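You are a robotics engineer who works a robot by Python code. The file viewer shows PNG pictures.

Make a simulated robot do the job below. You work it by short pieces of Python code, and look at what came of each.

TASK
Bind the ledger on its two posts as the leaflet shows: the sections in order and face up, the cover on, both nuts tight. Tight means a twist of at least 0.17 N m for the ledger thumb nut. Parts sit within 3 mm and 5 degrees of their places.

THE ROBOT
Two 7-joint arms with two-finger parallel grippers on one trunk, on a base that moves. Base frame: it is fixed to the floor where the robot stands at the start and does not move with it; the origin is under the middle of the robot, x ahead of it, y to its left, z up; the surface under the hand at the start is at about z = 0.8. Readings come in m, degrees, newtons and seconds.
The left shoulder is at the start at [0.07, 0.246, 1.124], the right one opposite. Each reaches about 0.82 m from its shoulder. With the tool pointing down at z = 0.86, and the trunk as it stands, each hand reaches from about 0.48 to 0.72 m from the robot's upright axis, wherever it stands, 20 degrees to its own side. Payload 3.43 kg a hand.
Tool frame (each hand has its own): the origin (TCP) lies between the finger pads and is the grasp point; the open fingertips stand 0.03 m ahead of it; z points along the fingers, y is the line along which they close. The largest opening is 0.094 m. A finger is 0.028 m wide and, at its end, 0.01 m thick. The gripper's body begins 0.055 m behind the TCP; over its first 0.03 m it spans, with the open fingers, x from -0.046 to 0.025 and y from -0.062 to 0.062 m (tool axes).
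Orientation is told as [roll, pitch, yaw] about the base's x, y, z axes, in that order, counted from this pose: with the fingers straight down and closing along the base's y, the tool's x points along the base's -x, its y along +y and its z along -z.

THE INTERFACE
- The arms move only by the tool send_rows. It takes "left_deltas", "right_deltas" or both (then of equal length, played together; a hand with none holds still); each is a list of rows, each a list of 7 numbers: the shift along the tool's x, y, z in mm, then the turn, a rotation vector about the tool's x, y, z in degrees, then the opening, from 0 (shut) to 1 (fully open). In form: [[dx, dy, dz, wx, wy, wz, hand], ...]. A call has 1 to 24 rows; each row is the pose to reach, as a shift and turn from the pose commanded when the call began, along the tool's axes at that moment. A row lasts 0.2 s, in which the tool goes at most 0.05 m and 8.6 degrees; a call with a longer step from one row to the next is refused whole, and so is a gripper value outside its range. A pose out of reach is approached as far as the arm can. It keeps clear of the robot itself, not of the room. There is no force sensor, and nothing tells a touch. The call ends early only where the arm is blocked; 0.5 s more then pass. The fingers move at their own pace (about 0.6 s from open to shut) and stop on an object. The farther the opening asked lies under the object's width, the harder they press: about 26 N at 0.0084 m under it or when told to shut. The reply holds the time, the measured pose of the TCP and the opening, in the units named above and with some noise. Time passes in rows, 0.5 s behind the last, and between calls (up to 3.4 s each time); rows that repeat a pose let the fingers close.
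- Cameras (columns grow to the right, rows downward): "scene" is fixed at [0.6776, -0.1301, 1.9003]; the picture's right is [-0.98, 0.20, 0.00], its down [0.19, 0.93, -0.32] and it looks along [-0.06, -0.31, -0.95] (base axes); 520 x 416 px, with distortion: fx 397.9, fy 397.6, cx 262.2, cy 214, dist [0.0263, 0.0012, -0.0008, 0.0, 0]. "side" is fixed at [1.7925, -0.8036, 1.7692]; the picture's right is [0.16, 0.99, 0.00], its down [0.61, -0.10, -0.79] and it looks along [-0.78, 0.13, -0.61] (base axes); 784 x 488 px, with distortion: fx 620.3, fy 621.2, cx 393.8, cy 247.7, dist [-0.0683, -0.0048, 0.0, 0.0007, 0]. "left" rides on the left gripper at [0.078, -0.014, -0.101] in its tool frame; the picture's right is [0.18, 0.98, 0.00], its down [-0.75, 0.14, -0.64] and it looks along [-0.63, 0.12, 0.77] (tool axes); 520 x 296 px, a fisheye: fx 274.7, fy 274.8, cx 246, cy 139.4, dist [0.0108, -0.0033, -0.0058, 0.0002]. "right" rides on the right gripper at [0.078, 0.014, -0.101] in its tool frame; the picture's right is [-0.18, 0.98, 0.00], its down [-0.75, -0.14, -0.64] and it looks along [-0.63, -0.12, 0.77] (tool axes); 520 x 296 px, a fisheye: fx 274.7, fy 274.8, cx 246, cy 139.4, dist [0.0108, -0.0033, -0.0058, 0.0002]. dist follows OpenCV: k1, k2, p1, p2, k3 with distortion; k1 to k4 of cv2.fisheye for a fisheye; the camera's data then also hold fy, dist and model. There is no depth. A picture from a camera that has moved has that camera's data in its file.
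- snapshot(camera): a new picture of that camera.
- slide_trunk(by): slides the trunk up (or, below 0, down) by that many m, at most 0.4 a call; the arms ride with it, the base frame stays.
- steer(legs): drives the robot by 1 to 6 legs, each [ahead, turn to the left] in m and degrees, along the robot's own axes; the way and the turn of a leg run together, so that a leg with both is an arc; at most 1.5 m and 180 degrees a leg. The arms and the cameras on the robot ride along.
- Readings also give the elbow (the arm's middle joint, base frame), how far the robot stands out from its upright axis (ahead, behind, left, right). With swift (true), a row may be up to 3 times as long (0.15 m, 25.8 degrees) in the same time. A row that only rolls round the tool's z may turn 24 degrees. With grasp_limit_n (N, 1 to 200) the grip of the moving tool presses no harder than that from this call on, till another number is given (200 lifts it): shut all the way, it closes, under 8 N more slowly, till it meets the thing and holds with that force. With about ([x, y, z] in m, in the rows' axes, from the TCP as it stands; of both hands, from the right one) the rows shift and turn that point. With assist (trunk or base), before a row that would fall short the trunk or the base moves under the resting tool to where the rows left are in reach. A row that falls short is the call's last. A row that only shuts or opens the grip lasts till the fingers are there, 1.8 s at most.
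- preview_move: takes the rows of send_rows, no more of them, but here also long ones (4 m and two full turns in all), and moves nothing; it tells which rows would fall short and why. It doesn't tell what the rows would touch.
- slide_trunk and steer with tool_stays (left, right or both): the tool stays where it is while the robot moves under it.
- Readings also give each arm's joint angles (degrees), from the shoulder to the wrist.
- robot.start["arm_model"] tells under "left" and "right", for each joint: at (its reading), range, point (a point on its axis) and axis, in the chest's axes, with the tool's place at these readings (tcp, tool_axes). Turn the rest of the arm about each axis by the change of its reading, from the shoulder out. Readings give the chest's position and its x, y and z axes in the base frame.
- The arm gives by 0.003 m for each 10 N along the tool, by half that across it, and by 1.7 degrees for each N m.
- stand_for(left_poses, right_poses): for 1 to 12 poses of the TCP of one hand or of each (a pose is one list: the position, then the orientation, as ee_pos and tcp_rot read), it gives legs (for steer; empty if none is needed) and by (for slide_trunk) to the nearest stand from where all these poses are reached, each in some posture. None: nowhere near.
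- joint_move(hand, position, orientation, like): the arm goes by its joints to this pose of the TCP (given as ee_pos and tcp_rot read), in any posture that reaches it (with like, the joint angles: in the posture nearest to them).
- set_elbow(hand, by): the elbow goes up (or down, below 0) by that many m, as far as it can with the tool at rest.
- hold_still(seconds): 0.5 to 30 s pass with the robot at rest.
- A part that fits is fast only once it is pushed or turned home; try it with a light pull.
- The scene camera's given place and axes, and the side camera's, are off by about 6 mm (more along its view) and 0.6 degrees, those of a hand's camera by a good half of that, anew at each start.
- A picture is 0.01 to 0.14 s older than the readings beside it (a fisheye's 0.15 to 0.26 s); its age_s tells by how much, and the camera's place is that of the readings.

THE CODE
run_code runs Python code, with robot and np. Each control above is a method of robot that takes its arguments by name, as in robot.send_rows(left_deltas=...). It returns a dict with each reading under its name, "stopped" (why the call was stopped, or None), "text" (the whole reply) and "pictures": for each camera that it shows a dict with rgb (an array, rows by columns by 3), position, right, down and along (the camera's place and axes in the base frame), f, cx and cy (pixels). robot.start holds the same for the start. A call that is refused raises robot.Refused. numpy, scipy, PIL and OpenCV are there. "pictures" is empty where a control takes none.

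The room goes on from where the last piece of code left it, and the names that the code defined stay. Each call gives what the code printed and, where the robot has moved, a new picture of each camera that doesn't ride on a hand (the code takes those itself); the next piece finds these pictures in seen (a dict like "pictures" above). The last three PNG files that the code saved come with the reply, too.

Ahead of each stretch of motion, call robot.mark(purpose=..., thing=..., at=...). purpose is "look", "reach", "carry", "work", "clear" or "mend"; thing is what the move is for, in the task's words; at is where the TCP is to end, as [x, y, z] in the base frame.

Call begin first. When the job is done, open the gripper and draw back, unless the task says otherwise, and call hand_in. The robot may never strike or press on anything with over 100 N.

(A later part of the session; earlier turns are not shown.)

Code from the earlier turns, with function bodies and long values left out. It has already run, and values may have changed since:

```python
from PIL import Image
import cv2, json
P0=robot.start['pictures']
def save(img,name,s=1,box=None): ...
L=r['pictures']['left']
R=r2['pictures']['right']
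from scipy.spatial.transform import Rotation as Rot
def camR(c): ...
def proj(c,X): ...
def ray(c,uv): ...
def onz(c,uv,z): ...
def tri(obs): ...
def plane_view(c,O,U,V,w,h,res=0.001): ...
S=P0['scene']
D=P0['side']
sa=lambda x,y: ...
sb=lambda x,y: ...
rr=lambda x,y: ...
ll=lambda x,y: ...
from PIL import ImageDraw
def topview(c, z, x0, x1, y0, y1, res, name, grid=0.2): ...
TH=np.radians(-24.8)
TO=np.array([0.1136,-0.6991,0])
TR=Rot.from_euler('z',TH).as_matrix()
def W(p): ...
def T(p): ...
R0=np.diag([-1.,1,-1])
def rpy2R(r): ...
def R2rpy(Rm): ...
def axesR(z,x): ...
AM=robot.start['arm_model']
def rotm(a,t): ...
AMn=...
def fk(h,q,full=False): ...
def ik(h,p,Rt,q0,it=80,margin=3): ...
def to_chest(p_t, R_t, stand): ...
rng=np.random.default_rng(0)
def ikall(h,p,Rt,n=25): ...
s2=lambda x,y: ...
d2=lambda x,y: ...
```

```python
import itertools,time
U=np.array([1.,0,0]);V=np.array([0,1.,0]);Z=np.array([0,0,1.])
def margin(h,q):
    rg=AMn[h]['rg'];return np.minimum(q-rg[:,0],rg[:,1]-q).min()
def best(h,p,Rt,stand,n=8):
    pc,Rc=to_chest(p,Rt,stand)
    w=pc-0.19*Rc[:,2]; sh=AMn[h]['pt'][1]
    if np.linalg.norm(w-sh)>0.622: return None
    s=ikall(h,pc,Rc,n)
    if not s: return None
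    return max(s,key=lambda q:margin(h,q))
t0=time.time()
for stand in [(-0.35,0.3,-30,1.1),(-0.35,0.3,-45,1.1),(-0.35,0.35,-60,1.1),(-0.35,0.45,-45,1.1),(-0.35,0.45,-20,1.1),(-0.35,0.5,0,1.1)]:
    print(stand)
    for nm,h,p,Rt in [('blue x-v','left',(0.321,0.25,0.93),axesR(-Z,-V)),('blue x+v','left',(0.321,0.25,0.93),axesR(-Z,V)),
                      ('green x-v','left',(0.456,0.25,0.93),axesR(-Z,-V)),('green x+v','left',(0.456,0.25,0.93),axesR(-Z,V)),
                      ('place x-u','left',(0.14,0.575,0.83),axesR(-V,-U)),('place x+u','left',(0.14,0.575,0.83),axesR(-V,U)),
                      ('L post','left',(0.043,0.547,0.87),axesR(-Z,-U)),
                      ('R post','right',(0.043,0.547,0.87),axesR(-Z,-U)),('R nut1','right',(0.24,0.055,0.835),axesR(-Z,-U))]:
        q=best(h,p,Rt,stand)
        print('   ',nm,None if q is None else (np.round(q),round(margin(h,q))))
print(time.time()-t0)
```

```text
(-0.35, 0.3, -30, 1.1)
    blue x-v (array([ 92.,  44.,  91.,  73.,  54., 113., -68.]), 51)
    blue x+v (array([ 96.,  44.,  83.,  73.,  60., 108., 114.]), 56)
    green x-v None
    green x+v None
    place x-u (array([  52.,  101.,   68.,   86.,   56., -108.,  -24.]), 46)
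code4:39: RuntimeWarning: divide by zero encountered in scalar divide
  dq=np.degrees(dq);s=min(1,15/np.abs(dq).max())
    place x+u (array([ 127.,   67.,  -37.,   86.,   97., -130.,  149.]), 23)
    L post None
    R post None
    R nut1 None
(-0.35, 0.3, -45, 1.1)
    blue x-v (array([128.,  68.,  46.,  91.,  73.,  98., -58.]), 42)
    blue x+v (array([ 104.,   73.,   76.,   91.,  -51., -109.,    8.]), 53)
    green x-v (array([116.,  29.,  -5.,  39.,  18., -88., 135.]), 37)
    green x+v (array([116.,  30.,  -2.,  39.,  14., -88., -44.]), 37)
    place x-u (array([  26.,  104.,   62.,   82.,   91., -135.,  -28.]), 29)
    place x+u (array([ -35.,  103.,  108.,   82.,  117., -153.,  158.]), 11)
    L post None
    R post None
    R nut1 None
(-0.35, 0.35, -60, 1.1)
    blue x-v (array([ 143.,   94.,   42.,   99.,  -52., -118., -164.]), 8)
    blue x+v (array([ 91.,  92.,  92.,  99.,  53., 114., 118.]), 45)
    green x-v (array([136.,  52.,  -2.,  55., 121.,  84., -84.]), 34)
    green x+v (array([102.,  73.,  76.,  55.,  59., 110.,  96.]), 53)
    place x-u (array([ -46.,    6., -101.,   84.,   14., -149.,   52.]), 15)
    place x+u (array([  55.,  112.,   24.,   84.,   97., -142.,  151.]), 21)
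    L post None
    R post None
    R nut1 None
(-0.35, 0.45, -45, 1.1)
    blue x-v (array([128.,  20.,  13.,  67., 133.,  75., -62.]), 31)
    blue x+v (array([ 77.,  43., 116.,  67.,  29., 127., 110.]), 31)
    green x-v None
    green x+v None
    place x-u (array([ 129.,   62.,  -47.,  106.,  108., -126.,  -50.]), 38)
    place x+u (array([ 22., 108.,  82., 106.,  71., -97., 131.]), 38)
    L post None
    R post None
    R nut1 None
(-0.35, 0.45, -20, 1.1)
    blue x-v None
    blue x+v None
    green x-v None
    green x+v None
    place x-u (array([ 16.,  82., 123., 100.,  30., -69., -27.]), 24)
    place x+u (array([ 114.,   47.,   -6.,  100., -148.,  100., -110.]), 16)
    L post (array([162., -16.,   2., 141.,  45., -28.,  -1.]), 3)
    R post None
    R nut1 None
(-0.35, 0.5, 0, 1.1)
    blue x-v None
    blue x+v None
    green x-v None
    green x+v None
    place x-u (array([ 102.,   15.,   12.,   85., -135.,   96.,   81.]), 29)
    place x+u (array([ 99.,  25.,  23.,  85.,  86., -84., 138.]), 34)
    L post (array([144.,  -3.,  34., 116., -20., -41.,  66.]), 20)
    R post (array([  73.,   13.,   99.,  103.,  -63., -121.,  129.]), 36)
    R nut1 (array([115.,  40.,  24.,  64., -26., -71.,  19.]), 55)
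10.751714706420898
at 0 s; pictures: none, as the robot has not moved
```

```python
from scipy.spatial.transform import Slerp
def ik_ns(h,p,Rt,q0,it=25,gain=0.3):
    m=AMn[h];q=np.array(q0,float);mid=m['rg'].mean(1);half=(m['rg'][:,1]-m['rg'][:,0])/2
    for k in range(3):
        pp,RR,pts,axs=fk(h,q,True)
        J=np.vstack([np.cross(axs,pp-pts).T,0.2*axs.T]);n=np.linalg.svd(J)[2][-1]
        g=-((q-mid)/half)**5/half*600
        q=q+n*np.clip(n@g*gain,-1.5,1.5)
        q,e=ik(h,p,Rt,q,it)
    return q,e
def sim(h,q,wps,stand,verbose=True):
    p0,Ra=fk(h,q);worst=999;ok=True
    for (p,Rt) in wps:
        p1,Rb=to_chest(p,Rt,stand)
        ang=np.degrees(Rot.from_matrix(Rb@Ra.T).magnitude());n=int(max(np.linalg.norm(p1-p0)/0.02,ang/4,1))+1
        sl=Slerp([0,1],Rot.from_matrix([Ra,Rb]))
        for s in np.linspace(0,1,n+1)[1:]:
            q,e=ik_ns(h,p0+(p1-p0)*s,sl(s).as_matrix(),q);worst=min(worst,margin(h,q))
            if e>1e-3: ok=False
        if verbose: print('     ',np.round(q),round(e,4),'elbow',np.round(fk(h,q,True)[2][3],2))
        p0,Ra=p1,Rb
    return q,ok,worst
stand=(-0.335,0.30,-36,1.123)
for opt,sg in (('opt1',-1),('opt2',1)):
    pk=(np.array([0.40,0.26,1.03]),axesR(-Z,sg*V))
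    sols=ikall('left',*to_chest(*pk,stand),30)
    for br in (1,-1):
        s=[q for q in sols if q[5]*br>0]
        if not s: continue
        q=max(s,key=lambda q:margin('left',q));print(opt,br,np.round(q))
        print(sim('left',q,[(np.array([0.14,0.575,0.90]),axesR(-V,sg*U)),(np.array([0.14,0.575,0.82]),axesR(-V,sg*U)),(np.array([0.14,0.62,0.82]),axesR(-V,sg*U)),(np.array([0.14,0.62,0.92]),axesR(-V,sg*U)),(np.array([0.456,0.26,1.0]),axesR(-Z,sg*V)),(np.array([0.456,0.26,0.93]),axesR(-Z,sg*V))],stand)[1:])
def lookpose(h,cam,tgt,xhint,off=22):
    # tool pose that puts the camera at cam and the target 'off' degrees from the tool z
    d=np.array(tgt,float)-cam;d/=np.linalg.norm(d)
    Rd=axesR(d,xhint);Rt=Rd@Rot.from_euler('y',off,degrees=True).as_matrix()
    c=np.array([0.078,-0.014 if h=='left' else 0.014,-0.101])
    return np.array(cam)-Rt@c,Rt
lk=lookpose('left',np.array([0.52,-0.25,1.2]),[0.8,0.095,0.935],Z,24);print(lk)
print(sim('left',AMn['left']['at'],[lk],(-0.335,-0.1,-90,1.123)))
```

```text
opt1 1 [122.  40.  46.  57.  90. 104. -80.]
      [ 113.  144.   65.  114.  115.   82. -169.] 0.1566 elbow [-0.13  0.44 -0.1 ]
      [ 118.  144.   54.  111.  101.   77. -169.] 0.1765 elbow [-0.12  0.44 -0.12]
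      [ 105.  144.   59.  111.  115.   68. -169.] 0.1907 elbow [-0.14  0.44 -0.07]
      [ 116.  144.   71.  107.  115.   91. -169.] 0.1653 elbow [-0.12  0.44 -0.1 ]
      [ 102.   26.   58.   19.   82.  112. -101.] 0.0001 elbow [0.34 0.35 0.04]
      [ 97.  29.  61.  25.  84. 102. -93.] 0.0 elbow [0.33 0.37 0.02]
(False, np.float64(3.0))
opt1 -1 [129.   5. -23.  57.  41. -88. 129.]
      [ 163.   66.  -73.   95.   93. -132.  -30.] 0.0 elbow [0.11 0.52 0.09]
      [ 152.   81.  -60.   82.   86. -126.  -34.] 0.0 elbow [0.09 0.54 0.01]
      [ 150.   84.  -61.   73.   94. -138.  -24.] 0.0 elbow [ 0.08  0.54 -0.  ]
      [ 155.   65.  -74.   88.  112. -153.  -16.] 0.0 elbow [0.12 0.52 0.08]
      [ 104.   10.  -48.   19.   79. -109.  138.] 0.0001 elbow [0.35 0.32 0.05]
      [ 99.   7. -49.  25.  78. -98. 130.] 0.0 elbow [0.35 0.31 0.03]
(True, np.float64(3.0690816698056835))
opt2 1 [131.  24.  11.  57. 129.  90.  95.]
      [ 132.   61.  -57.   92.  161.  161. -159.] 0.0153 elbow [0.17 0.51 0.07]
      [  97.   72.  -22.   75.  161.  161. -158.] 0.0261 elbow [ 0.15  0.52 -0.02]
      [  98.   76.  -24.   70.  161.  161. -155.] 0.0079 elbow [ 0.13  0.53 -0.02]
      [ 147.   64.  -70.   88.  159.  161. -154.] 0.0001 elbow [0.14 0.52 0.08]
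      [107.  17.  -3.  19. 144. 106.  75.] 0.0002 elbow [0.34 0.33 0.05]
      [104.  19.   3.  25. 144.  94.  82.] 0.0002 elbow [0.34 0.34 0.04]
(False, np.float64(2.897790190104814))
opt2 -1 [128.  32.  26.  57. -11. -95. -24.]
      [ 115.  143.   53.   95.   14. -112. -162.] 0.0 elbow [-0.12  0.44 -0.11]
      [ 124.  141.   40.   82.   11. -115. -169.] 0.0001 elbow [-0.09  0.45 -0.14]
      [ 123.  137.   40.   73.   20. -126. -166.] 0.0 elbow [-0.08  0.46 -0.13]
      [ 109.  140.   57.   88.   24. -121. -159.] 0.0 elbow [-0.12  0.45 -0.08]
      [  93.   27.  108.   19.  -65. -123.  -21.] 0.0002 elbow [0.34 0.35 0.02]
      [  86.   31.  105.   25.  -66. -113.  -23.] 0.0 elbow [ 0.33  0.37 -0.01]
(True, np.float64(2.8408682527156657))
(array([ 0.5882, -0.1881,  1.1106]), array([[ 0.0747,  0.7765,  0.6257],
       [ 0.0921, -0.6302,  0.771 ],
       [ 0.9929,  0.    , -0.1186]]))
      [ 90.  44. -92.  55.  27. -50. -87.] 0.0001 elbow [ 0.26  0.47 -0.  ]
(array([ 89.5802,  44.1028, -92.2799,  54.8567,  26.9877, -49.8662,
       -87.19  ]), False, np.float64(3.0))
at 0 s; pictures: none, as the robot has not moved
```

```python
def manifold(h,p,Rt,n=120):
    s=ikall(h,p,Rt,n);out=[]
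    for q in s:
        pts=fk(h,q,True)[2];sh,el,wr=pts[1],pts[3],pts[5]
        a=(wr-sh)/np.linalg.norm(wr-sh);dn=-Z-a*(-Z@a);dn/=np.linalg.norm(dn);side=np.cross(a,dn)*(1 if h=='left' else -1)
        e=el-sh;out.append((np.degrees(np.arctan2(e@side,e@dn)),q,el))
    return out
def show(h,p,Rt,stand,n=120,step=25):
    m=manifold(h,*to_chest(p,Rt,stand),n);seen_=set()
    for sw,q,el in sorted(m,key=lambda t:(t[1][5]>0,t[0])):
        k=(q[5]>0,int(sw//step))
        if k in seen_: continue
        seen_.add(k);print('    sw %4.0f'%sw,np.round(q),'m',round(margin(h,q)),np.round(el,2))
stand=(-0.335,0.33,-40,1.123)
for nm,p,Rt in [('pick1',(0.40,0.26,0.95),axesR(-Z,-V)),('place1',(0.14,0.575,0.83),axesR(-V,-U)),('pick2',(0.40,0.26,0.95),axesR(-Z,V)),('place2',(0.14,0.575,0.83),axesR(-V,U))]:
    print(nm);show('left',p,Rt,stand)
```

```text
pick1
    sw -170 [125.   9. -19.  62.  32. -75. 128.] m 32 [0.32 0.3  0.14]
    sw -141 [117.  -4. -42.  62.  65. -82. 117.] m 19 [0.34 0.24 0.11]
    sw -123 [109. -11. -59.  62.  86. -91. 115.] m 12 [0.35 0.22 0.08]
    sw  -83 [  87.  -15.  -98.   62.  135. -117.  123.] m 8 [ 0.36  0.2  -0.01]
    sw  -63 [  77.  -12. -117.   62.  161. -131.  134.] m 3 [ 0.35  0.21 -0.05]
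    sw  -39 [  66.   -4. -139.   62. -161. -150.  155.] m 3 [ 0.34  0.25 -0.1 ]
    sw  111 [110.  48.  58.  62. -40. -98. 169.] m 3 [0.28 0.44 0.06]
    sw  138 [123.  37.  26.  62. -21. -84. 156.] m 16 [0.28 0.41 0.11]
    sw -179 [126.  14. -12.  62. 161.  74. -89.] m 3 [0.31 0.32 0.14]
    sw -140 [ 117.   -5.  -44.   62. -160.   83. -111.] m 4 [0.34 0.24 0.11]
    sw -117 [ 106.  -13.  -65.   62. -143.   95. -122.] m 10 [0.35 0.21 0.07]
    sw  -71 [  81.  -14. -110.   62. -118.  126. -140.] m 9 [ 0.36  0.2  -0.04]
    sw  -44 [  68.   -6. -134.   62. -107.  146. -148.] m 13 [ 0.35  0.24 -0.09]
    sw   50 [  64.   41.  144.   62.   -1.  142. -100.] m 3 [ 0.29  0.42 -0.08]
    sw   55 [ 66.  43. 138.  62.   7. 138. -96.] m 9 [ 0.28  0.43 -0.07]
    sw   79 [ 83.  50. 106.  62.  41. 119. -80.] m 41 [ 0.28  0.45 -0.02]
    sw  110 [109.  48.  60.  62.  78.  99. -71.] m 60 [0.28 0.45 0.05]
    sw  126 [ -62.  137. -140.   62.   97.   90.  -70.] m 4 [0.28 0.43 0.09]
    sw  151 [126.  30.  14.  62. 125.  79. -75.] m 39 [0.29 0.39 0.13]
place1
    sw -179 [ 167.   79.  -77.   88.   86. -124.  -39.] m 3 [0.08 0.54 0.03]
    sw -174 [ 149.   77.  -63.   88.   93. -128.  -39.] m 21 [0.1  0.53 0.03]
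    sw -150 [ 105.   65.  -38.   88.  128. -154.  -29.] m 10 [0.18 0.52 0.01]
    sw   33 [ -24.   10. -111.   88.    7. -161.   70.] m 3 [-0.03  0.33 -0.26]
    sw   61 [ -42.   20. -125.   88.   -1. -128.   34.] m 22 [-0.1   0.37 -0.21]
    sw   91 [ -62.   35. -137.   88.   10. -110.    8.] m 4 [-0.12  0.43 -0.13]
    sw  111 [ 106.  134.   38.   88.   23. -105.   -7.] m 13 [-0.1   0.47 -0.07]
    sw  135 [  88.  120.   36.   88.   42. -105.  -22.] m 27 [-0.06  0.51 -0.02]
    sw  156 [  63.  108.   46.   88.   61. -110.  -33.] m 39 [-0.    0.53  0.01]
    sw  176 [   6.  101.   87.   88.   81. -120.  -38.] m 44 [0.07 0.54 0.03]
    sw   33 [ -24.   10. -111.   88.   44.  161.  107.] m 3 [-0.03  0.33 -0.26]
    sw   73 [ -51.   26. -130.   88.  101.  119.  122.] m 15 [-0.11  0.39 -0.17]
    sw  116 [102. 131.  37.  88. 142. 104. 104.] m 16 [-0.1   0.48 -0.06]
    sw  141 [ 82. 116.  38.  88. 161. 106.  87.] m 3 [-0.04  0.51 -0.01]
pick2
    sw -149 [120.  -1. -35.  62.  56. -79. -61.] m 22 [0.33 0.26 0.12]
    sw  -71 [  81.  -14. -110.   62.  151. -126.  -51.] m 9 [ 0.36  0.2  -0.04]
    sw  -39 [  66.   -4. -139.   62. -161. -151.  -25.] m 3 [ 0.34  0.25 -0.1 ]
    sw   50 [  64.   41.  144.   62.  -71. -142.   10.] m 3 [ 0.29  0.42 -0.08]
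    sw   55 [  66.   43.  138.   62.  -69. -137.    9.] m 9 [ 0.28  0.43 -0.07]
    sw   76 [  80.   50.  111.   62.  -60. -122.    2.] m 36 [ 0.28  0.45 -0.03]
    sw  100 [ 101.   50.   74.   62.  -47. -105.   -6.] m 59 [0.27 0.45 0.03]
    sw  127 [ -61.  138. -141.   62.  -30.  -89.  -18.] m 5 [0.28 0.43 0.09]
    sw  160 [127.  25.   6.  62.  -1. -76. -36.] m 43 [0.3  0.37 0.13]
    sw  176 [127.  17.  -7.  62.  16. -74. -45.] m 40 [0.31 0.33 0.14]
    sw -178 [126.  14. -12.  62. 161.  74.  91.] m 3 [0.31 0.32 0.14]
    sw -140 [ 117.   -5.  -43.   62. -161.   83.   69.] m 3 [0.34 0.24 0.11]
    sw -101 [  98.  -15.  -80.   62. -133.  104.   51.] m 8 [0.36 0.2  0.03]
    sw  -32 [  64.   -1. -144.   62. -103.  156.   29.] m 3 [ 0.34  0.26 -0.11]
    sw   50 [ 64.  41. 144.  62.  -1. 142.  80.] m 3 [ 0.29  0.42 -0.08]
    sw   67 [ 74.  48. 123.  62.  24. 128.  93.] m 24 [ 0.28  0.44 -0.04]
    sw   85 [ 88.  51.  97.  62.  48. 115. 103.] m 49 [ 0.27  0.45 -0.  ]
    sw  102 [103.  50.  71.  62.  69. 104. 108.] m 60 [0.27 0.45 0.04]
    sw  125 [ -62.  137. -139.   62.   96.   90.  110.] m 4 [0.28 0.43 0.09]
    sw  150 [126.  31.  15.  62. 125.  79. 105.] m 39 [0.29 0.39 0.13]
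    sw  178 [127.  16.  -8.  62. 157.  74.  93.] m 7 [0.31 0.33 0.14]
place2
    sw -179 [ 167.   79.  -77.   88.   86. -124.  141.] m 3 [0.08 0.54 0.03]
    sw -174 [ 151.   77.  -65.   88.   92. -127.  141.] m 19 [0.1  0.53 0.03]
    sw -148 [ 103.   64.  -37.   88.  132. -157.  154.] m 7 [0.18 0.51 0.  ]
    sw   33 [ -24.   10. -111.   88.    7. -161. -110.] m 3 [-0.03  0.33 -0.26]
    sw   75 [ -52.   27. -131.   88.    3. -118. -159.] m 13 [-0.11  0.4  -0.17]
    sw  131 [  91.  122.   36.   88.   39. -104.  160.] m 12 [-0.07  0.5  -0.03]
    sw  152 [  68.  110.   43.   88.   58. -109.  149.] m 23 [-0.01  0.53  0.01]
    sw  176 [   3.  101.   90.   88.   82. -121.  142.] m 30 [0.07 0.54 0.03]
    sw   33 [ -24.   10. -111.   88.   44.  161.  -72.] m 3 [-0.03  0.33 -0.26]
    sw   52 [ -37.   17. -121.   88.   77.  135.  -59.] m 26 [-0.08  0.35 -0.23]
    sw   94 [116. 143.  42.  88. 122. 109. -65.] m 4 [-0.12  0.44 -0.12]
    sw  101 [112. 140.  40.  88. 128. 107. -68.] m 7 [-0.11  0.45 -0.1 ]
    sw  130 [ 92. 122.  36.  88. 153. 104. -85.] m 11 [-0.07  0.5  -0.03]
at 0 s; pictures: none, as the robot has not moved
```

```python
print('roll hole',T(tri([(S,(287,392)),(L,ll(533,200)),(R,rr(855,800))])[0]))
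LOG=[]
def st(r):
    global cur
    cur=r
    return r
def brief(r):
    print('stopped:',r['stopped'],'t',r.get('clock'))
    for h in('left','right'):
        print(' ',h,'T',T(r[h+'_ee_pos']),'rot',r[h+'_tcp_rot'],'w',r[h+'_gripper_width'],'q',r[h+'_joint angles'])
    b=r['robot x, y, heading'];ca=np.array(r['chest axes'])
    print('  base T',T([b[0],b[1],0])[:2],b[2]-np.degrees(TH),'chest',T(r['chest position']),round(np.degrees(np.arctan2(ca[0][1],ca[0][0])-TH),2))
lk=lookpose('left',np.array([0.47,-0.25,1.17]),[0.8,0.095,0.935],-Z,24)
print(lk);show('left',lk[0],lk[1],(-0.335,-0.1,-90,1.123),60)
robot.mark(purpose='look',thing='leaflet',at=[float(x) for x in W([-0.418,-0.516,1.115])])
r=st(robot.steer(legs=[[0,-85.8],[0.25,-29],[0.45,0]]));brief(r);print(r['text'])
```

```text
roll hole [0.1763 0.8555 0.7047]
(array([ 0.546 , -0.1503,  1.1423]), array([[-0.5311, -0.7226,  0.4424],
       [-0.5553,  0.6912,  0.4625],
       [-0.64  , -0.    , -0.7684]]))
    sw -170 [167.  42. -84.  56.  -7. -68.  80.] m 3 [0.12 0.46 0.19]
    sw -148 [152.  42. -94.  56.  19. -65.  68.] m 18 [0.16 0.46 0.17]
    sw  -81 [ 106.   52. -119.   56.   99.  -87.   51.] m 28 [0.22 0.49 0.06]
    sw  -68 [  97.   55. -122.   56.  114.  -94.   53.] m 25 [0.21 0.5  0.03]
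    sw  -28 [  63.   67. -128.   56.  161. -117.   68.] m 3 [ 0.16  0.52 -0.03]
    sw    5 [  19.   76. -114.   56. -159. -132.   88.] m 5 [ 0.1   0.53 -0.04]
    sw   34 [ -46.   77.  -75.   56. -125. -137.  104.] m 20 [ 0.04  0.54 -0.02]
    sw   53 [  98.  107.  122.   56. -108. -134.  111.] m 25 [0.01 0.53 0.01]
    sw  106 [  45.  123.  125.   56.  -73. -108.  111.] m 22 [-0.01  0.5   0.11]
    sw  147 [ 16. 133. 112.  56. -46. -85. 100.] m 14 [0.03 0.48 0.17]
    sw -157 [ 158.   42.  -90.   56.  153.   65. -143.] m 11 [0.14 0.46 0.18]
    sw -115 [ -50.  135.   73.   56. -161.   71. -165.] m 3 [0.21 0.47 0.13]
    sw  -19 [  53.   70. -126.   56.  -92.  122.  169.] m 3 [ 0.14  0.53 -0.03]
    sw   53 [  99.  107.  122.   56.  -27.  134. -169.] m 3 [0.01 0.53 0.01]
    sw  122 [  34.  127.  121.   56.   56.   99. -133.] m 20 [-0.    0.49  0.14]
    sw  160 [   7.  135.  108.   56.  100.   78. -129.] m 12 [0.06 0.47 0.18]
stopped: None t 8.3
  left T [-0.4412 -0.5211  1.1138] rot [0.0, -0.1, -116.2] w 0.0939 q [130.0, 2.8, 76.5, 82.1, 98.1, 104.7, -139.8]
  right T [-0.7671 -0.398   1.1292] rot [0.1, 0.0, -116.2] w 0.0943 q [79.1, 101.1, 137.1, 124.5, 8.0, -163.3, 104.0]
  base T [-0.3428 -0.1053] -91.60000000000001 chest [-0.3492 -0.1061  1.1226] -91.46
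clock: 8.3
left_ee_pos: [-0.5055, -0.9871, 1.1138]
left_tcp_rot: [0.0, -0.1, -116.2]
left_gripper_width: 0.0939
left_joint angles: [130.0, 2.8, 76.5, 82.1, 98.1, 104.7, -139.8]
left_elbow: [-0.1712, -1.0184, 1.3069]
right_ee_pos: [-0.7497, -0.7386, 1.1292]
right_tcp_rot: [0.1, 0.0, -116.2]
right_gripper_width: 0.0943
right_joint angles: [79.1, 101.1, 137.1, 124.5, 8.0, -163.3, 104.0]
right_elbow: [-0.7413, -0.4463, 1.1511]
trunk travel left (down, up): [-0.704, 0.136]
robot x, y, heading: [-0.2417, -0.6509, -116.4]
stands out: [0.476, 0.272, 0.309, 0.604]
chest position: [-0.2479, -0.6489, 1.1226]
chest axes: [[-0.4425, -0.8968, -0.0008], [0.8968, -0.4425, 0.0003], [-0.0006, -0.0006, 1.0]]
at 8 s; pictures: scene, side
```

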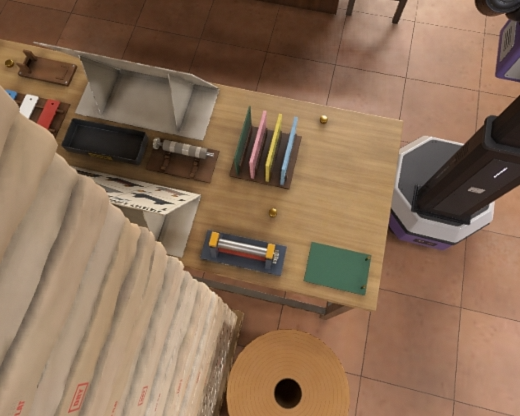

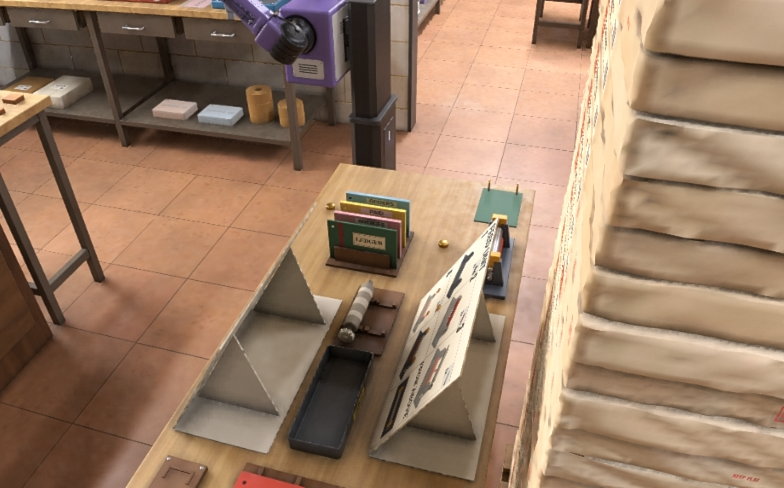

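```python
def fl(a): return [float(x) for x in a]
def pose_t(h,r=None):
    r=r or cur
    return T(r[h+'_ee_pos']),TR.T@rpy2R(r[h+'_tcp_rot'])
def stand_now(r=None):
    r=r or cur;ca=np.array(r['chest axes']);c=T(r['chest position'])
    return (c[0],c[1],np.degrees(np.arctan2(ca[0][1],ca[0][0])-TH),c[2])
def jm(h,p,Rt,like):
    return st(robot.joint_move(hand=h,position=fl(W(p)),orientation=fl(R2rpy(TR@Rt)),like=fl(like)))
PICS={}
def snap(c,name=None):
    p=robot.snapshot(camera=c)['pictures'][c]
    if name: PICS[name]=p
    return p
PICS['L0']=L;PICS['R0']=R;PICS['S0']=S;PICS['D0']=D;PICS['S1']=seen['scene'];PICS['D1']=seen['side']
q,e=ik('left',*to_chest(*lk,stand_now()),[145,43,-95,56,30,-66,65]);print(q,e)
robot.mark(purpose='look',thing='leaflet',at=fl(W(lk[0])))
r=jm('left',lk[0],lk[1],q);brief(r)
c=snap('left','Lleaf')
save(c['rgb'][::-1,::-1].copy(),'a.png',2.5)
up=np.array([0,0.151,0.264]);up/=np.linalg.norm(up)
img=plane_view(c,W([0.57,0.18,1.083]),TR@U,-TR@up,0.46,0.34,0.0004);save(img,'b.png')
```

```text
[ 149.2752   47.9635 -100.7311   49.0778   29.8697  -68.2762   64.4051] 0.00015307924884757498
stopped: None t 16.7
  left T [ 0.5451 -0.151   1.1424] rot [-0.1, -39.9, 21.6] w 0.0939 q [150.7, 47.6, -99.7, 49.5, 27.0, -67.7, 65.4]
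  right T [-0.7666 -0.3974  1.1295] rot [0.1, 0.0, -116.3] w 0.0943 q [79.3, 101.1, 136.9, 124.5, 8.1, -163.3, 104.0]
  base T [-0.3428 -0.1053] -91.60000000000001 chest [-0.3475 -0.1054  1.1249] -91.5
at 17 s; pictures: scene, side, a.png, b.png
```

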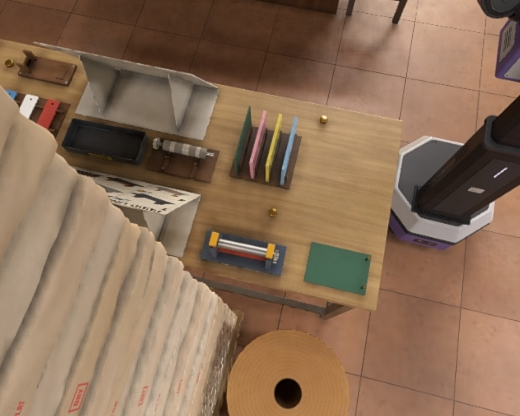

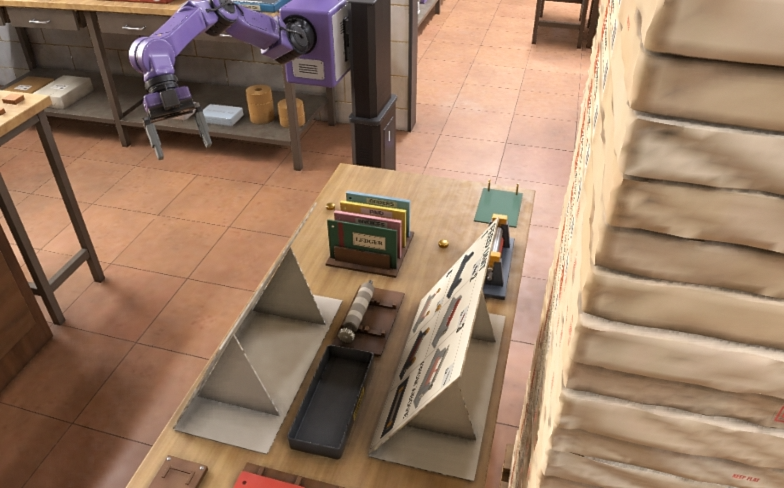

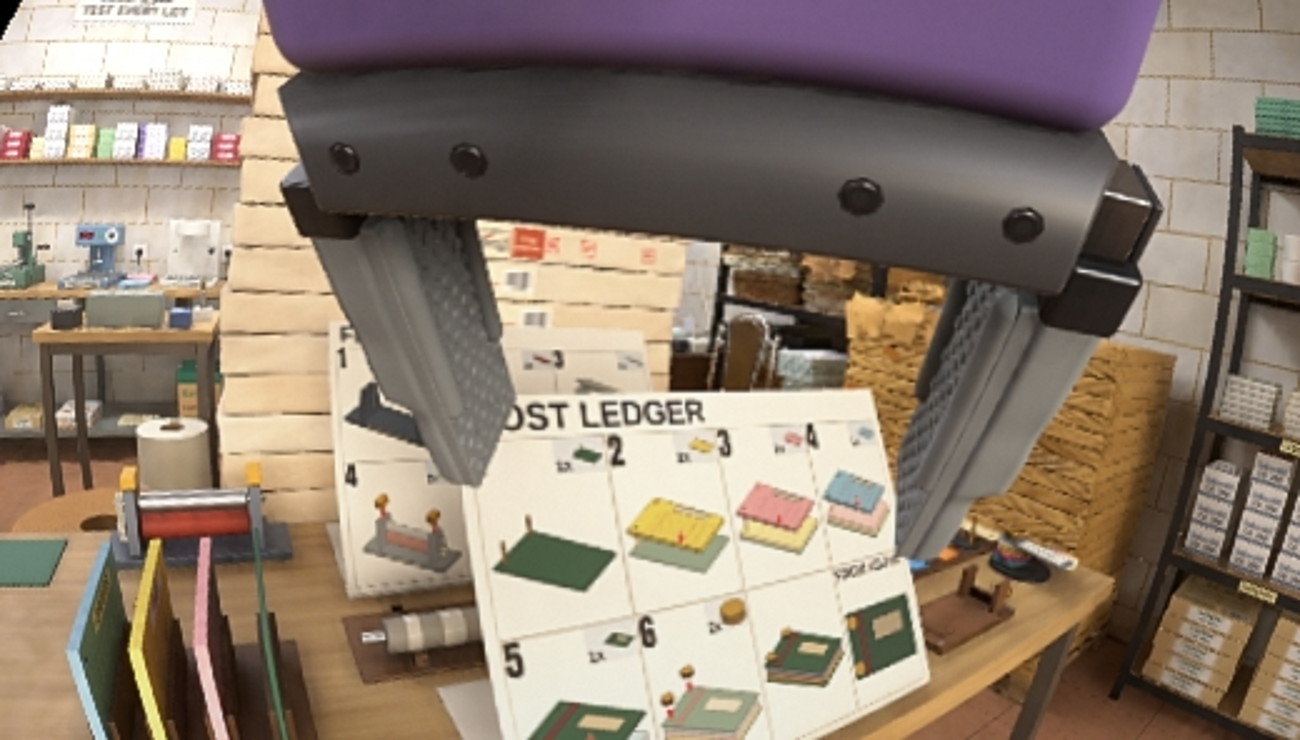

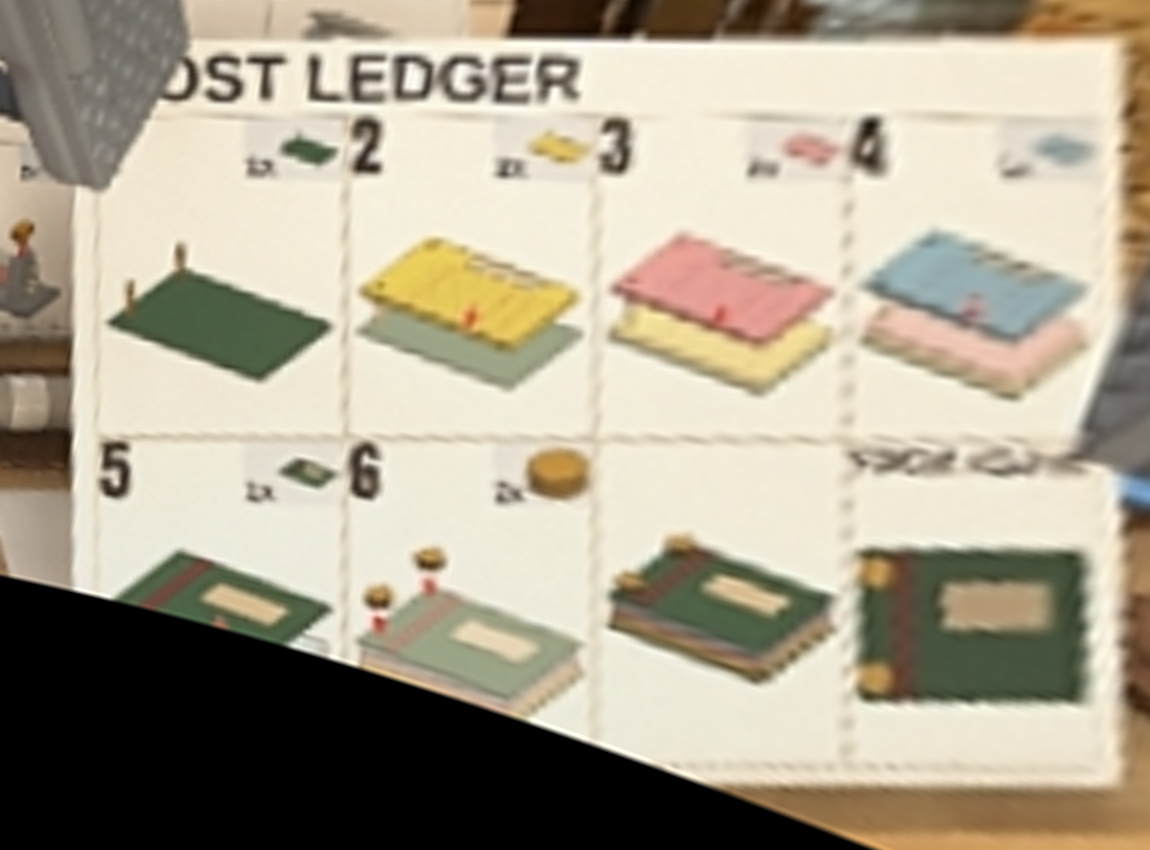

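```python
def crop(c,box,s,name,grid=10,marks=None):
    x0,y0,x1,y1=box
    im=Image.fromarray(c['rgb']).crop(box).resize(((x1-x0)*s,(y1-y0)*s),Image.BICUBIC);d=ImageDraw.Draw(im)
    if grid:
        for x in range(-(-x0//grid)*grid,x1,grid):
            X=(x-x0+.5)*s;d.line([(X,0),(X,8)],fill=(0,255,255));d.text((X+2,8),str(x),fill=(0,255,255))
        for y in range(-(-y0//grid)*grid,y1,grid):
            Y=(y-y0+.5)*s;d.line([(0,Y),(8,Y)],fill=(0,255,255));d.text((10,Y-4),str(y),fill=(0,255,255))
    if marks is not None:
        for u,v in marks:
            X=(u-x0+.5)*s;Y=(v-y0+.5)*s;d.line([(X-4,Y),(X+4,Y)],fill=(255,0,0));d.line([(X,Y-4),(X,Y+4)],fill=(255,0,0))
    if name: im.save(name)
    return im
crop(PICS['Lleaf'],(380,0,520,120),8,'a.png')
crop(PICS['Lleaf'],(140,0,340,140),6,'b.png')
B=(-0.34,0.35,5,1.123)
for nm,xh,off in (('x+v',V,27),('x+u',U,17),('x diag',U+V,24),('x-v',-V,27),('x-u',-U,17)):
    ob=lookpose('right',np.array([0.04,0.507,1.045]),[0.043,0.507,0.84],xh,off)
    print(nm,ob[0],ob[1][:,2]);show('right',ob[0],ob[1],B,50,40)
print('left place at B');show('left',(0.15,0.575,0.83),axesR(-V,-U),B,60)
```

```text
x+v [0.0278 0.4834 0.9194] [ 0.013   0.454  -0.8909]
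    sw   -3 [  16.  -18.  142.  112.  -99. -153. -151.] m 5 [ 0.17 -0.14 -0.25]
    sw   60 [  60.   17.  110.  112.  -85.  -99. -148.] m 24 [ 0.32 -0.3  -0.14]
    sw   86 [  84.   21.   89.  113.  -80.  -74. -152.] m 20 [ 0.35 -0.32 -0.03]
    sw  132 [ 123.    9.   57.  112.  -59.  -33. -169.] m 3 [ 0.32 -0.26  0.15]
    sw  167 [146. -12.  40. 112.  26. -18. 117.] m 11 [ 0.24 -0.17  0.22]
    sw   21 [ 30.  -2. 133. 112. -13. 135. -68.] m 14 [ 0.23 -0.22 -0.24]
    sw   46 [ 48.  11. 120. 112.  19. 112. -41.] m 27 [ 0.3  -0.28 -0.18]
    sw  103 [100.  19.  76. 112.  74.  58.  -6.] m 32 [ 0.35 -0.31  0.04]
    sw  156 [140.  -5.  44. 112. 160.  18. -40.] m 4 [ 0.27 -0.2   0.21]
    sw  167 [ 146.  -12.   40.  112. -161.   18.  -74.] m 3 [ 0.24 -0.16  0.22]
x+u [-0.0033  0.521   0.925 ] [ 0.3063  0.     -0.9519]
    sw   51 [  58.  -11.  107.   99.  -69. -161.  -14.] m 3 [ 0.31 -0.16 -0.14]
    sw   84 [  84.   -6.   91.   99.  -70. -122.  -29.] m 17 [ 0.35 -0.18 -0.03]
    sw  133 [123. -14.  68.  99. -56. -76. -47.] m 9 [ 0.31 -0.15  0.14]
    sw   62 [ 66.  -8. 102.  99.  -9. 146.  42.] m 15 [ 0.33 -0.18 -0.11]
    sw   97 [ 95.  -7.  84.  99.  42. 109.  77.] m 16 [ 0.35 -0.18  0.02]
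    sw  151 [137. -20.  62.  99. 101.  62.  90.] m 3 [ 0.26 -0.12  0.18]
x diag [0.0106 0.4956 0.9206] [ 0.3009  0.2876 -0.9092]
    sw   19 [  28.   -8.  123.  115. -108. -148.  -94.] m 15 [ 0.22 -0.18 -0.24]
    sw   49 [  52.    4.  110.  115.  -96. -129.  -86.] m 27 [ 0.3  -0.24 -0.17]
    sw   90 [ 88.  10.  86. 115. -89. -93. -84.] m 29 [ 0.36 -0.26 -0.01]
    sw  161 [ 146.  -14.   53.  115.  -65.  -27. -100.] m 9 [ 0.24 -0.15  0.22]
    sw   -4 [ 11. -20. 130. 115. -71. 149. -54.] m 3 [ 0.14 -0.13 -0.26]
    sw   62 [ 63.   8. 103. 115.   7. 118.  16.] m 29 [ 0.33 -0.26 -0.12]
    sw  108 [104.   7.  76. 115.  51.  77.  52.] m 29 [ 0.35 -0.25  0.06]
    sw  163 [148. -15.  52. 115. 104.  26.  66.] m 8 [ 0.23 -0.15  0.22]
x-v [0.0558 0.5306 0.9198] [ 0.013  -0.454  -0.8909]
x-u [0.0868 0.493  0.9263] [-0.2783  0.     -0.9605]
    sw   52 [  66.   -7.  118.   70.  -48. -148.  137.] m 16 [ 0.34 -0.18 -0.1 ]
    sw  103 [  97.   -3.   79.   70.  -31. -104.  107.] m 20 [ 0.36 -0.2   0.03]
    sw  125 [110.  -7.  63.  70. -17. -91.  95.] m 16 [ 0.34 -0.18  0.08]
    sw   54 [  68.   -6.  116.   70.   17.  145. -161.] m 11 [ 0.34 -0.19 -0.1 ]
    sw   82 [  84.   -2.   95.   70.   58.  119. -142.] m 21 [ 0.36 -0.21 -0.03]
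    sw  131 [ 113.   -9.   58.   70.  115.   88. -141.] m 14 [ 0.34 -0.18  0.09]
left place at B
    sw -169 [  94.    9.  -10.   67.  129. -132.  -17.] m 32 [ 0.36  0.3  -0.01]
    sw   60 [  29.   39.  141.   67.   -9. -100.   17.] m 6 [ 0.21  0.41 -0.2 ]
    sw   86 [ 46.  48. 108.  67.  12. -92.   2.] m 39 [ 0.23  0.44 -0.14]
    sw  104 [ 62.  49.  82.  67.  30. -91.  -8.] m 65 [ 0.26  0.44 -0.1 ]
    sw  128 [ 81.  42.  48.  67.  55. -95. -19.] m 65 [ 0.29  0.43 -0.06]
    sw  152 [  91.   31.   23.   67.   81. -105.  -24.] m 54 [ 0.32  0.39 -0.02]
    sw  177 [  94.   17.    2.   67.  110. -121.  -22.] m 40 [ 0.35  0.33 -0.01]
    sw -144 [  89.   -5.  -30.   67. -149.  161.   43.] m 3 [ 0.36  0.24 -0.03]
    sw   65 [ 32.  41. 136.  67. 115.  98. 134.] m 11 [ 0.21  0.42 -0.19]
    sw   76 [ 39.  45. 121.  67. 127.  95. 131.] m 26 [ 0.22  0.43 -0.16]
    sw  107 [ 65.  48.  77.  67. 159.  91. 116.] m 5 [ 0.26  0.44 -0.1 ]
    sw  159 [  92.   27.   17.   67. -161.  109.   86.] m 3 [ 0.33  0.37 -0.02]
at 17 s; pictures: a.png, b.png
```

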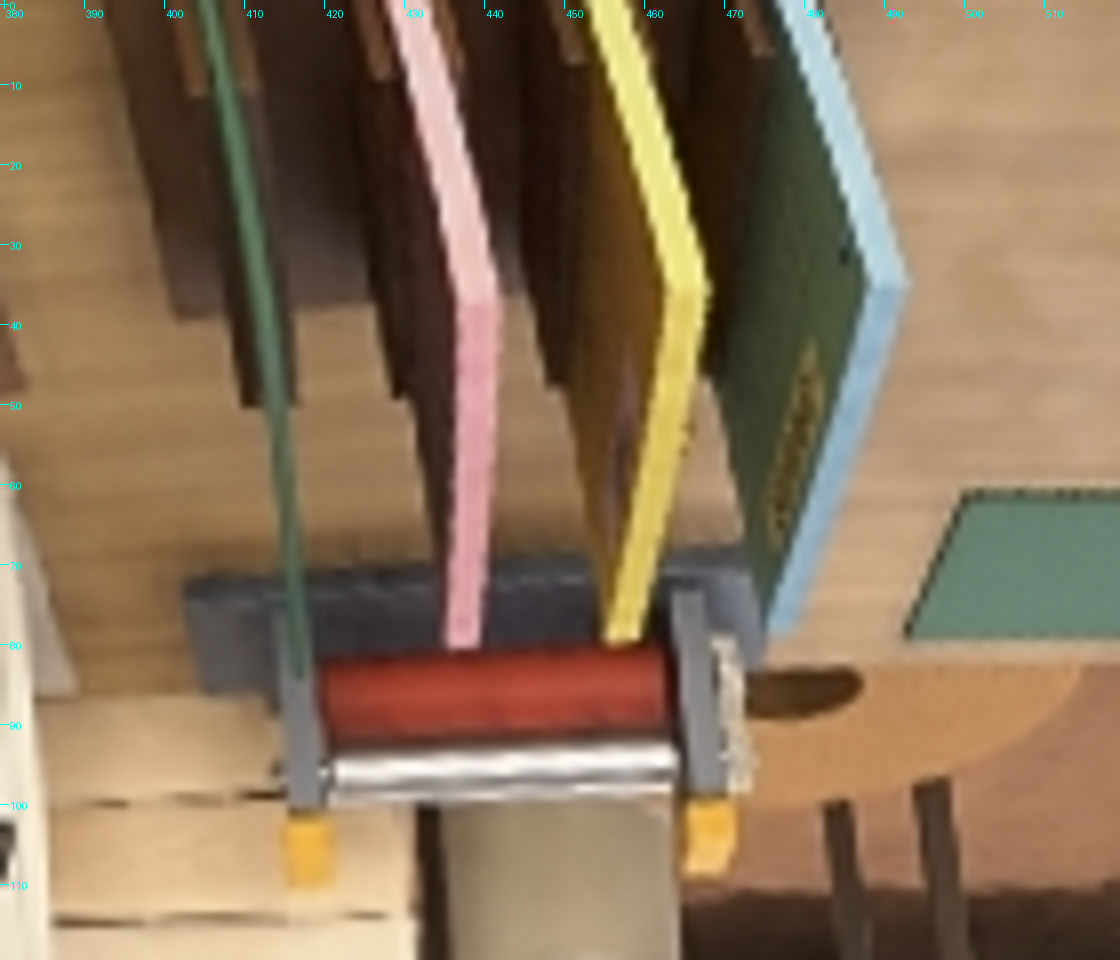

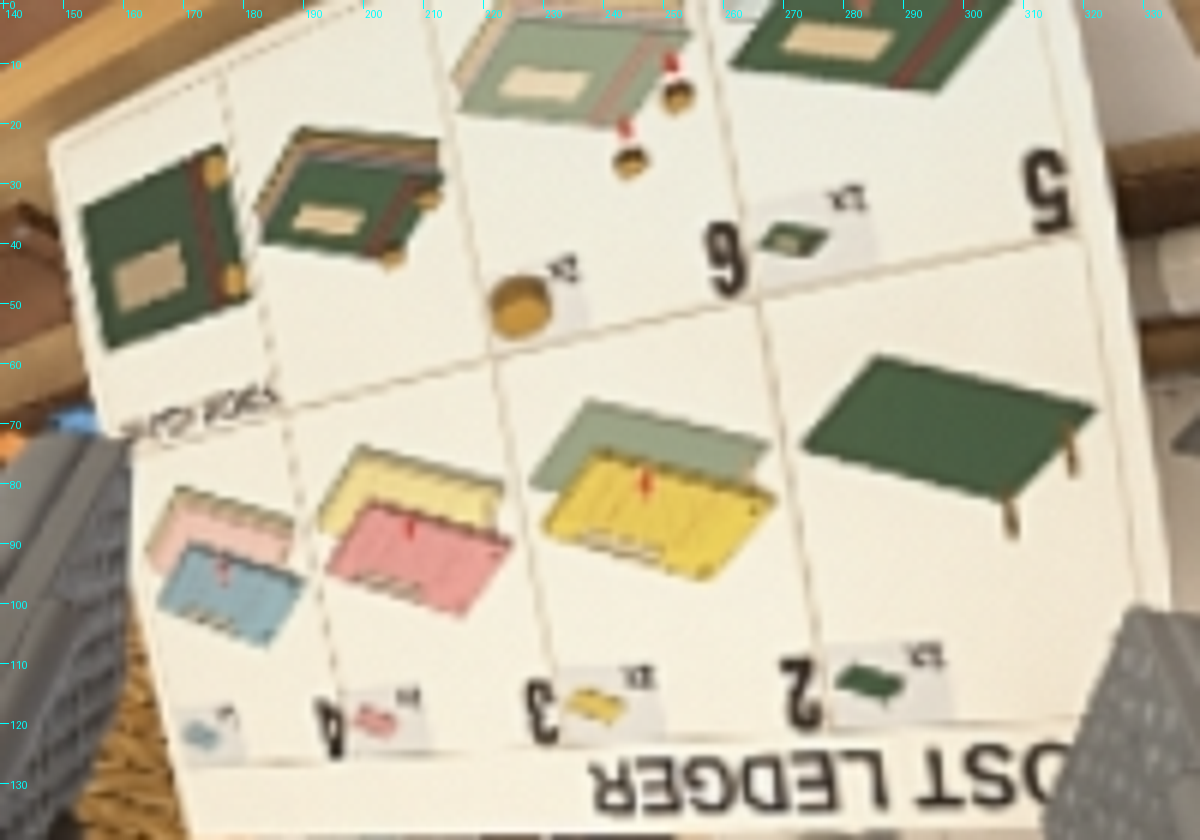

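```python
LL=PICS['Lleaf']
tops={}
for nm,o1,o2 in [('blue',[sa(584,188),sb(305,168),(490.3,35)],[sa(535,400),sb(560,203),(477,78.3)]),
                 ('yellow',[sa(521,177),sb(283,205),(465.3,35.3)],[sa(470,385),sb(545,240),(457.3,79.5)]),
                 ('pink',[sa(459,164),sb(259,243),(439,36.3)],[sa(404,372),sb(526,281),(437.2,80.3)]),
                 ('green',[sa(399,145),sb(230,280),(412.3,37.5)],[sa(340,365),sb(507,320),(417,84)])]:
    a=tri(list(zip((S,D,LL),o1)));b=tri(list(zip((S,D,LL),o2)));tops[nm]=(T(a[0]),T(b[0]));print(nm,T(a[0]),a[1],T(b[0]),b[1])
def mkpath(p0,Ra,g0,wps,vmax=0.035,wmax=7.0,blend=0.35,n=None,nmin=2):
    """wps: list of (p,R,g). Returns poses sampled on one eased, corner-rounded path."""
    P=[np.array(p0,float)]+[np.array(w[0],float) for w in wps];Rs=[Ra]+[w[1] for w in wps];G=[g0]+[w[2] for w in wps]
    seg=[max(np.linalg.norm(P[i+1]-P[i])/vmax,np.degrees(Rot.from_matrix(Rs[i+1]@Rs[i].T).magnitude())/wmax,1e-3) for i in range(len(wps))]
    cs=np.r_[0,np.cumsum(seg)];tot=cs[-1]
    N=n or max(nmin,int(np.ceil(tot+min(1.5,tot*0.6))))
    ta=min(1.5,N/2.0);t=np.arange(1,N+1.);vv=1/(N-ta)
    s=np.where(t<ta,.5*vv*t*t/ta,np.where(t>N-ta,1-.5*vv*(N-t)**2/ta,vv*(t-ta/2)))*tot
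    sl=Slerp(cs,Rot.from_matrix(Rs));out=[]
    for x in s:
        x=min(x,tot);hw=min(blend*2,x,tot-x);xs=np.clip(x+np.linspace(-hw,hw,7),0,tot)
        p=np.array([np.interp(xs,cs,[q[k] for q in P]).mean() for k in range(3)])
        out.append((p,sl(xs).mean().as_matrix(),float(np.interp(x,cs,G))))
    return out
def torows(p0,Ra,poses):
    return [fl(np.r_[Ra.T@(p-p0)*1000,Rot.from_matrix(Ra.T@Rt).as_rotvec(degrees=True),np.clip(g,0,1)]) for p,Rt,g in poses]
def restand(p,Rt,sfrom,sto):
    pc,Rc=to_chest(p,Rt,sfrom);Rz=Rot.from_euler('z',sto[2],degrees=True).as_matrix()
    return Rz@pc+np.array([sto[0],sto[1],sto[3]]),Rz@Rc
sn=stand_now();A=(-0.3365,0.334,-31,sn[3]);B=(-0.3365,0.334,7,sn[3])
obsB=lookpose('right',np.array([0.04,0.503,1.045]),[0.043,0.507,0.84],V+0.35*U,27)
def camfrom(h,p,Rt):
    c=dict(PICS['L0' if h=='left' else 'R0']);r0=robot.start;Rs=rpy2R(r0[h+'_tcp_rot']);ps=np.array(r0[h+'_ee_pos'])
    M=TR@Rt@Rs.T
    c['position']=W(p)+M@(c['position']-ps)
    for k in('right','down','along'): c[k]=M@c[k]
    return c
print(obsB,proj(camfrom('right',*obsB),[W([0.043,0.467,0.845]),W([0.043,0.547,0.845]),W([0.03,0.45,0.805]),W([0.03,0.565,0.805]),W([0.2,0.45,0.805]),W([0.2,0.565,0.805])]))
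show('right',*obsB,B,50,40)
pre=(np.array([0.366,0.255,1.0]),axesR(-Z,-V))
print(proj(camfrom('left',*pre),[W(x) for x in tops['yellow']]+[W([0.043,0.467,0.845]),W([0.043,0.547,0.845]),W([0.328,0.394,0.81])]))
pl=restand(*pre,A,sn);pr=restand(*obsB,B,sn)
l0=pose_t('left');r0=pose_t('right')
PL=mkpath(*l0,1,[(pl[0],pl[1],0.6)],vmax=0.047,n=24);PR=mkpath(*r0,1,[(pr[0],pr[1],1)],n=24)
rl=torows(*l0,PL);rrw=torows(*r0,PR)
print(np.linalg.norm(pl[0]-l0[0]),np.linalg.norm(pr[0]-r0[0]),rl[-1],rrw[-1])
pv=robot.preview_move(left_deltas=rl,right_deltas=rrw);print(pv['text'])
```

```text
blue [0.329  0.1401 0.924 ] [array([-2.8,  0.9]), array([-0.5, -0.6]), array([ 3.9, -0.6])] [0.3277 0.3051 0.9232] [array([-2.7,  0.5]), array([-0.7,  0.3]), array([3.4, 0.3])]
yellow [0.3732 0.1404 0.9235] [array([-2.4,  0.7]), array([-0.8, -0.3]), array([ 3.8, -0.3])] [0.3723 0.3056 0.9247] [array([-2.7,  0.7]), array([-1.3,  0.4]), array([3.7, 0.5])]
pink [0.4175 0.1399 0.9236] [array([-2.2,  0.6]), array([-1.1, -0. ]), array([ 4., -0.])] [0.4172 0.3056 0.9247] [array([-2.4,  0.5]), array([-1.4,  0.6]), array([3.5, 0.6])]
green [0.4614 0.136  0.9252] [array([-2. ,  0.8]), array([-1.8,  0.1]), array([4.1, 0.4])] [0.4614 0.3087 0.9277] [array([-2.6, -0.6]), array([-0.3,  0.8]), array([ 3.8, -0.1])]
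(array([0.0208, 0.4878, 0.919 ]), array([[ 0.2875,  0.9438,  0.1629],
       [ 0.832 , -0.3303,  0.4458],
       [ 0.4746,  0.0074, -0.8802]])) [[295.811  125.7101]
 [243.5133  28.7924]
 [287.046  142.0278]
 [224.7979  27.3277]
 [438.7192  61.6933]
 [384.2193 -45.5611]]
    sw   20 [  28.   -2.  129.  116. -107. -132. -129.] m 18 [ 0.22 -0.21 -0.25]
    sw  170 [150. -16.  44. 116.  -7.  -6. 169.] m 3 [ 0.22 -0.15  0.23]
    sw   -8 [  9. -20. 138. 116. -54. 141. -75.] m 3 [ 0.13 -0.13 -0.26]
    sw    3 [ 17. -12. 135. 116. -42. 139. -64.] m 11 [ 0.17 -0.16 -0.26]
    sw   77 [ 75.  18.  95. 116.  35.  87.   9.] m 28 [ 0.35 -0.31 -0.07]
    sw  108 [104.  15.  73. 116.  60.  59.  29.] m 28 [ 0.35 -0.29  0.06]
    sw  151 [138.  -4.  50. 116.  96.  19.  42.] m 19 [ 0.28 -0.2   0.2 ]
    sw  163 [146. -12.  46. 116. 124.   9.  26.] m 11 [ 0.24 -0.17  0.22]
[[ 269.3987 -108.5219]
 [ 225.6284  121.1431]
 [ 406.5812  198.1139]
 [ 383.852   223.9702]
 [ 254.9439  127.7038]]
0.8744472208724852 0.5657969490656399 [752.8684902219281, 27.859115936705564, -443.9266247723749, 5.788849581737802, 39.61905969127149, 16.17577738945702, 0.6] [-70.47168436836532, 520.0565569208586, 211.42636277884955, -28.843686235699355, 17.281698574089063, 113.43935105535334, 1.0]
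every row is in reach
at 17 s; pictures: scene, side
```

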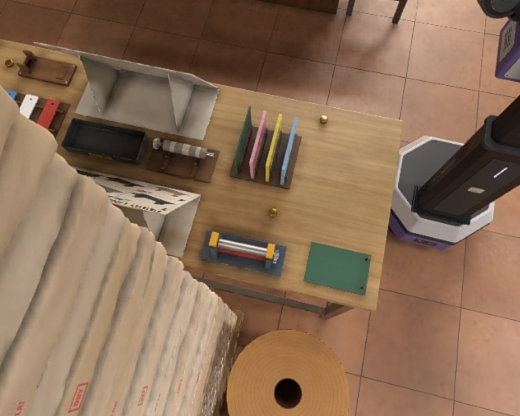

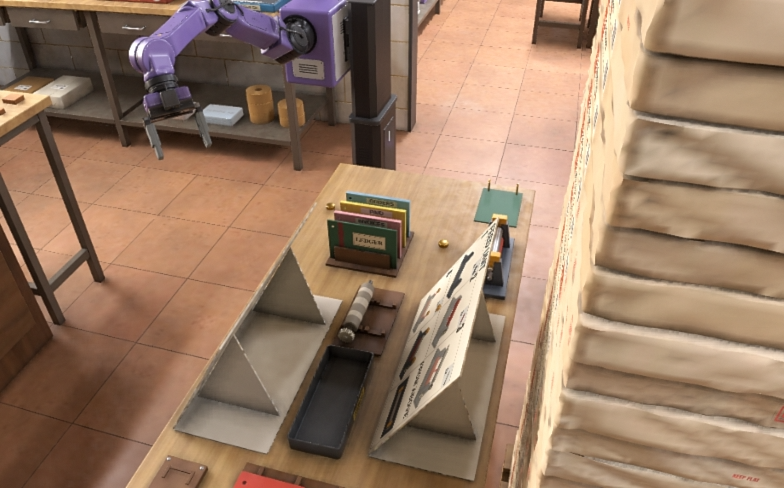

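```python
pre=(np.array([0.368,0.255,1.01]),axesR(-Z,-V));pl=restand(*pre,A,sn)
PL=mkpath(*l0,1,[(pl[0],pl[1],0.6)],n=23);PR=mkpath(*r0,1,[(pr[0],pr[1],1)],n=23)
robot.mark(purpose='reach',thing='yellow section',at=fl(W(pre[0])))
r=st(robot.send_rows(left_deltas=torows(*l0,PL),right_deltas=torows(*r0,PR)));brief(r)
print(pl[0],pr[0],r['pictures'].keys())
if r['stopped'] is None:
    sn=stand_now()
    r=st(robot.steer(legs=[[-0.44,0],[0,float(A[2]-sn[2])]]));brief(r)
    c=snap('left','Lpre1');c2=snap('right','RA1')
    save(np.vstack([c['rgb'],c2['rgb']]),'a.png',2)
```

```text
stopped: None t 22.0
  left T [-0.0706 -0.7565  1.0105] rot [0.1, -0.1, 4.8] w 0.0563 q [123.4, -10.7, -30.0, 55.7, 58.1, -90.0, 129.5]
  right T [-0.2512 -0.4797  0.9185] rot [0.7, 28.1, 128.2] w 0.0943 q [150.1, -15.1, 44.2, 116.6, -12.6, -6.1, 173.6]
  base T [-0.3428 -0.1052] -91.60000000000001 chest [-0.3476 -0.1055  1.1246] -91.5
[-0.0693 -0.7574  1.01  ] [-0.2482 -0.4815  0.919 ] dict_keys([])
stopped: None t 27.5
  left T [0.3657 0.2541 1.0119] rot [0.0, 0.1, 65.3] w 0.0563 q [123.5, -10.7, -29.9, 55.7, 58.0, -90.0, 129.5]
  right T [0.0375 0.2319 0.9198] rot [0.7, 28.0, -171.2] w 0.0943 q [150.2, -15.1, 44.2, 116.7, -12.4, -6.2, 173.5]
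  base T [-0.3356  0.3316] -31.099999999999998 chest [-0.3365  0.3312  1.1236] -30.97
at 28 s; pictures: scene, side, a.png
```

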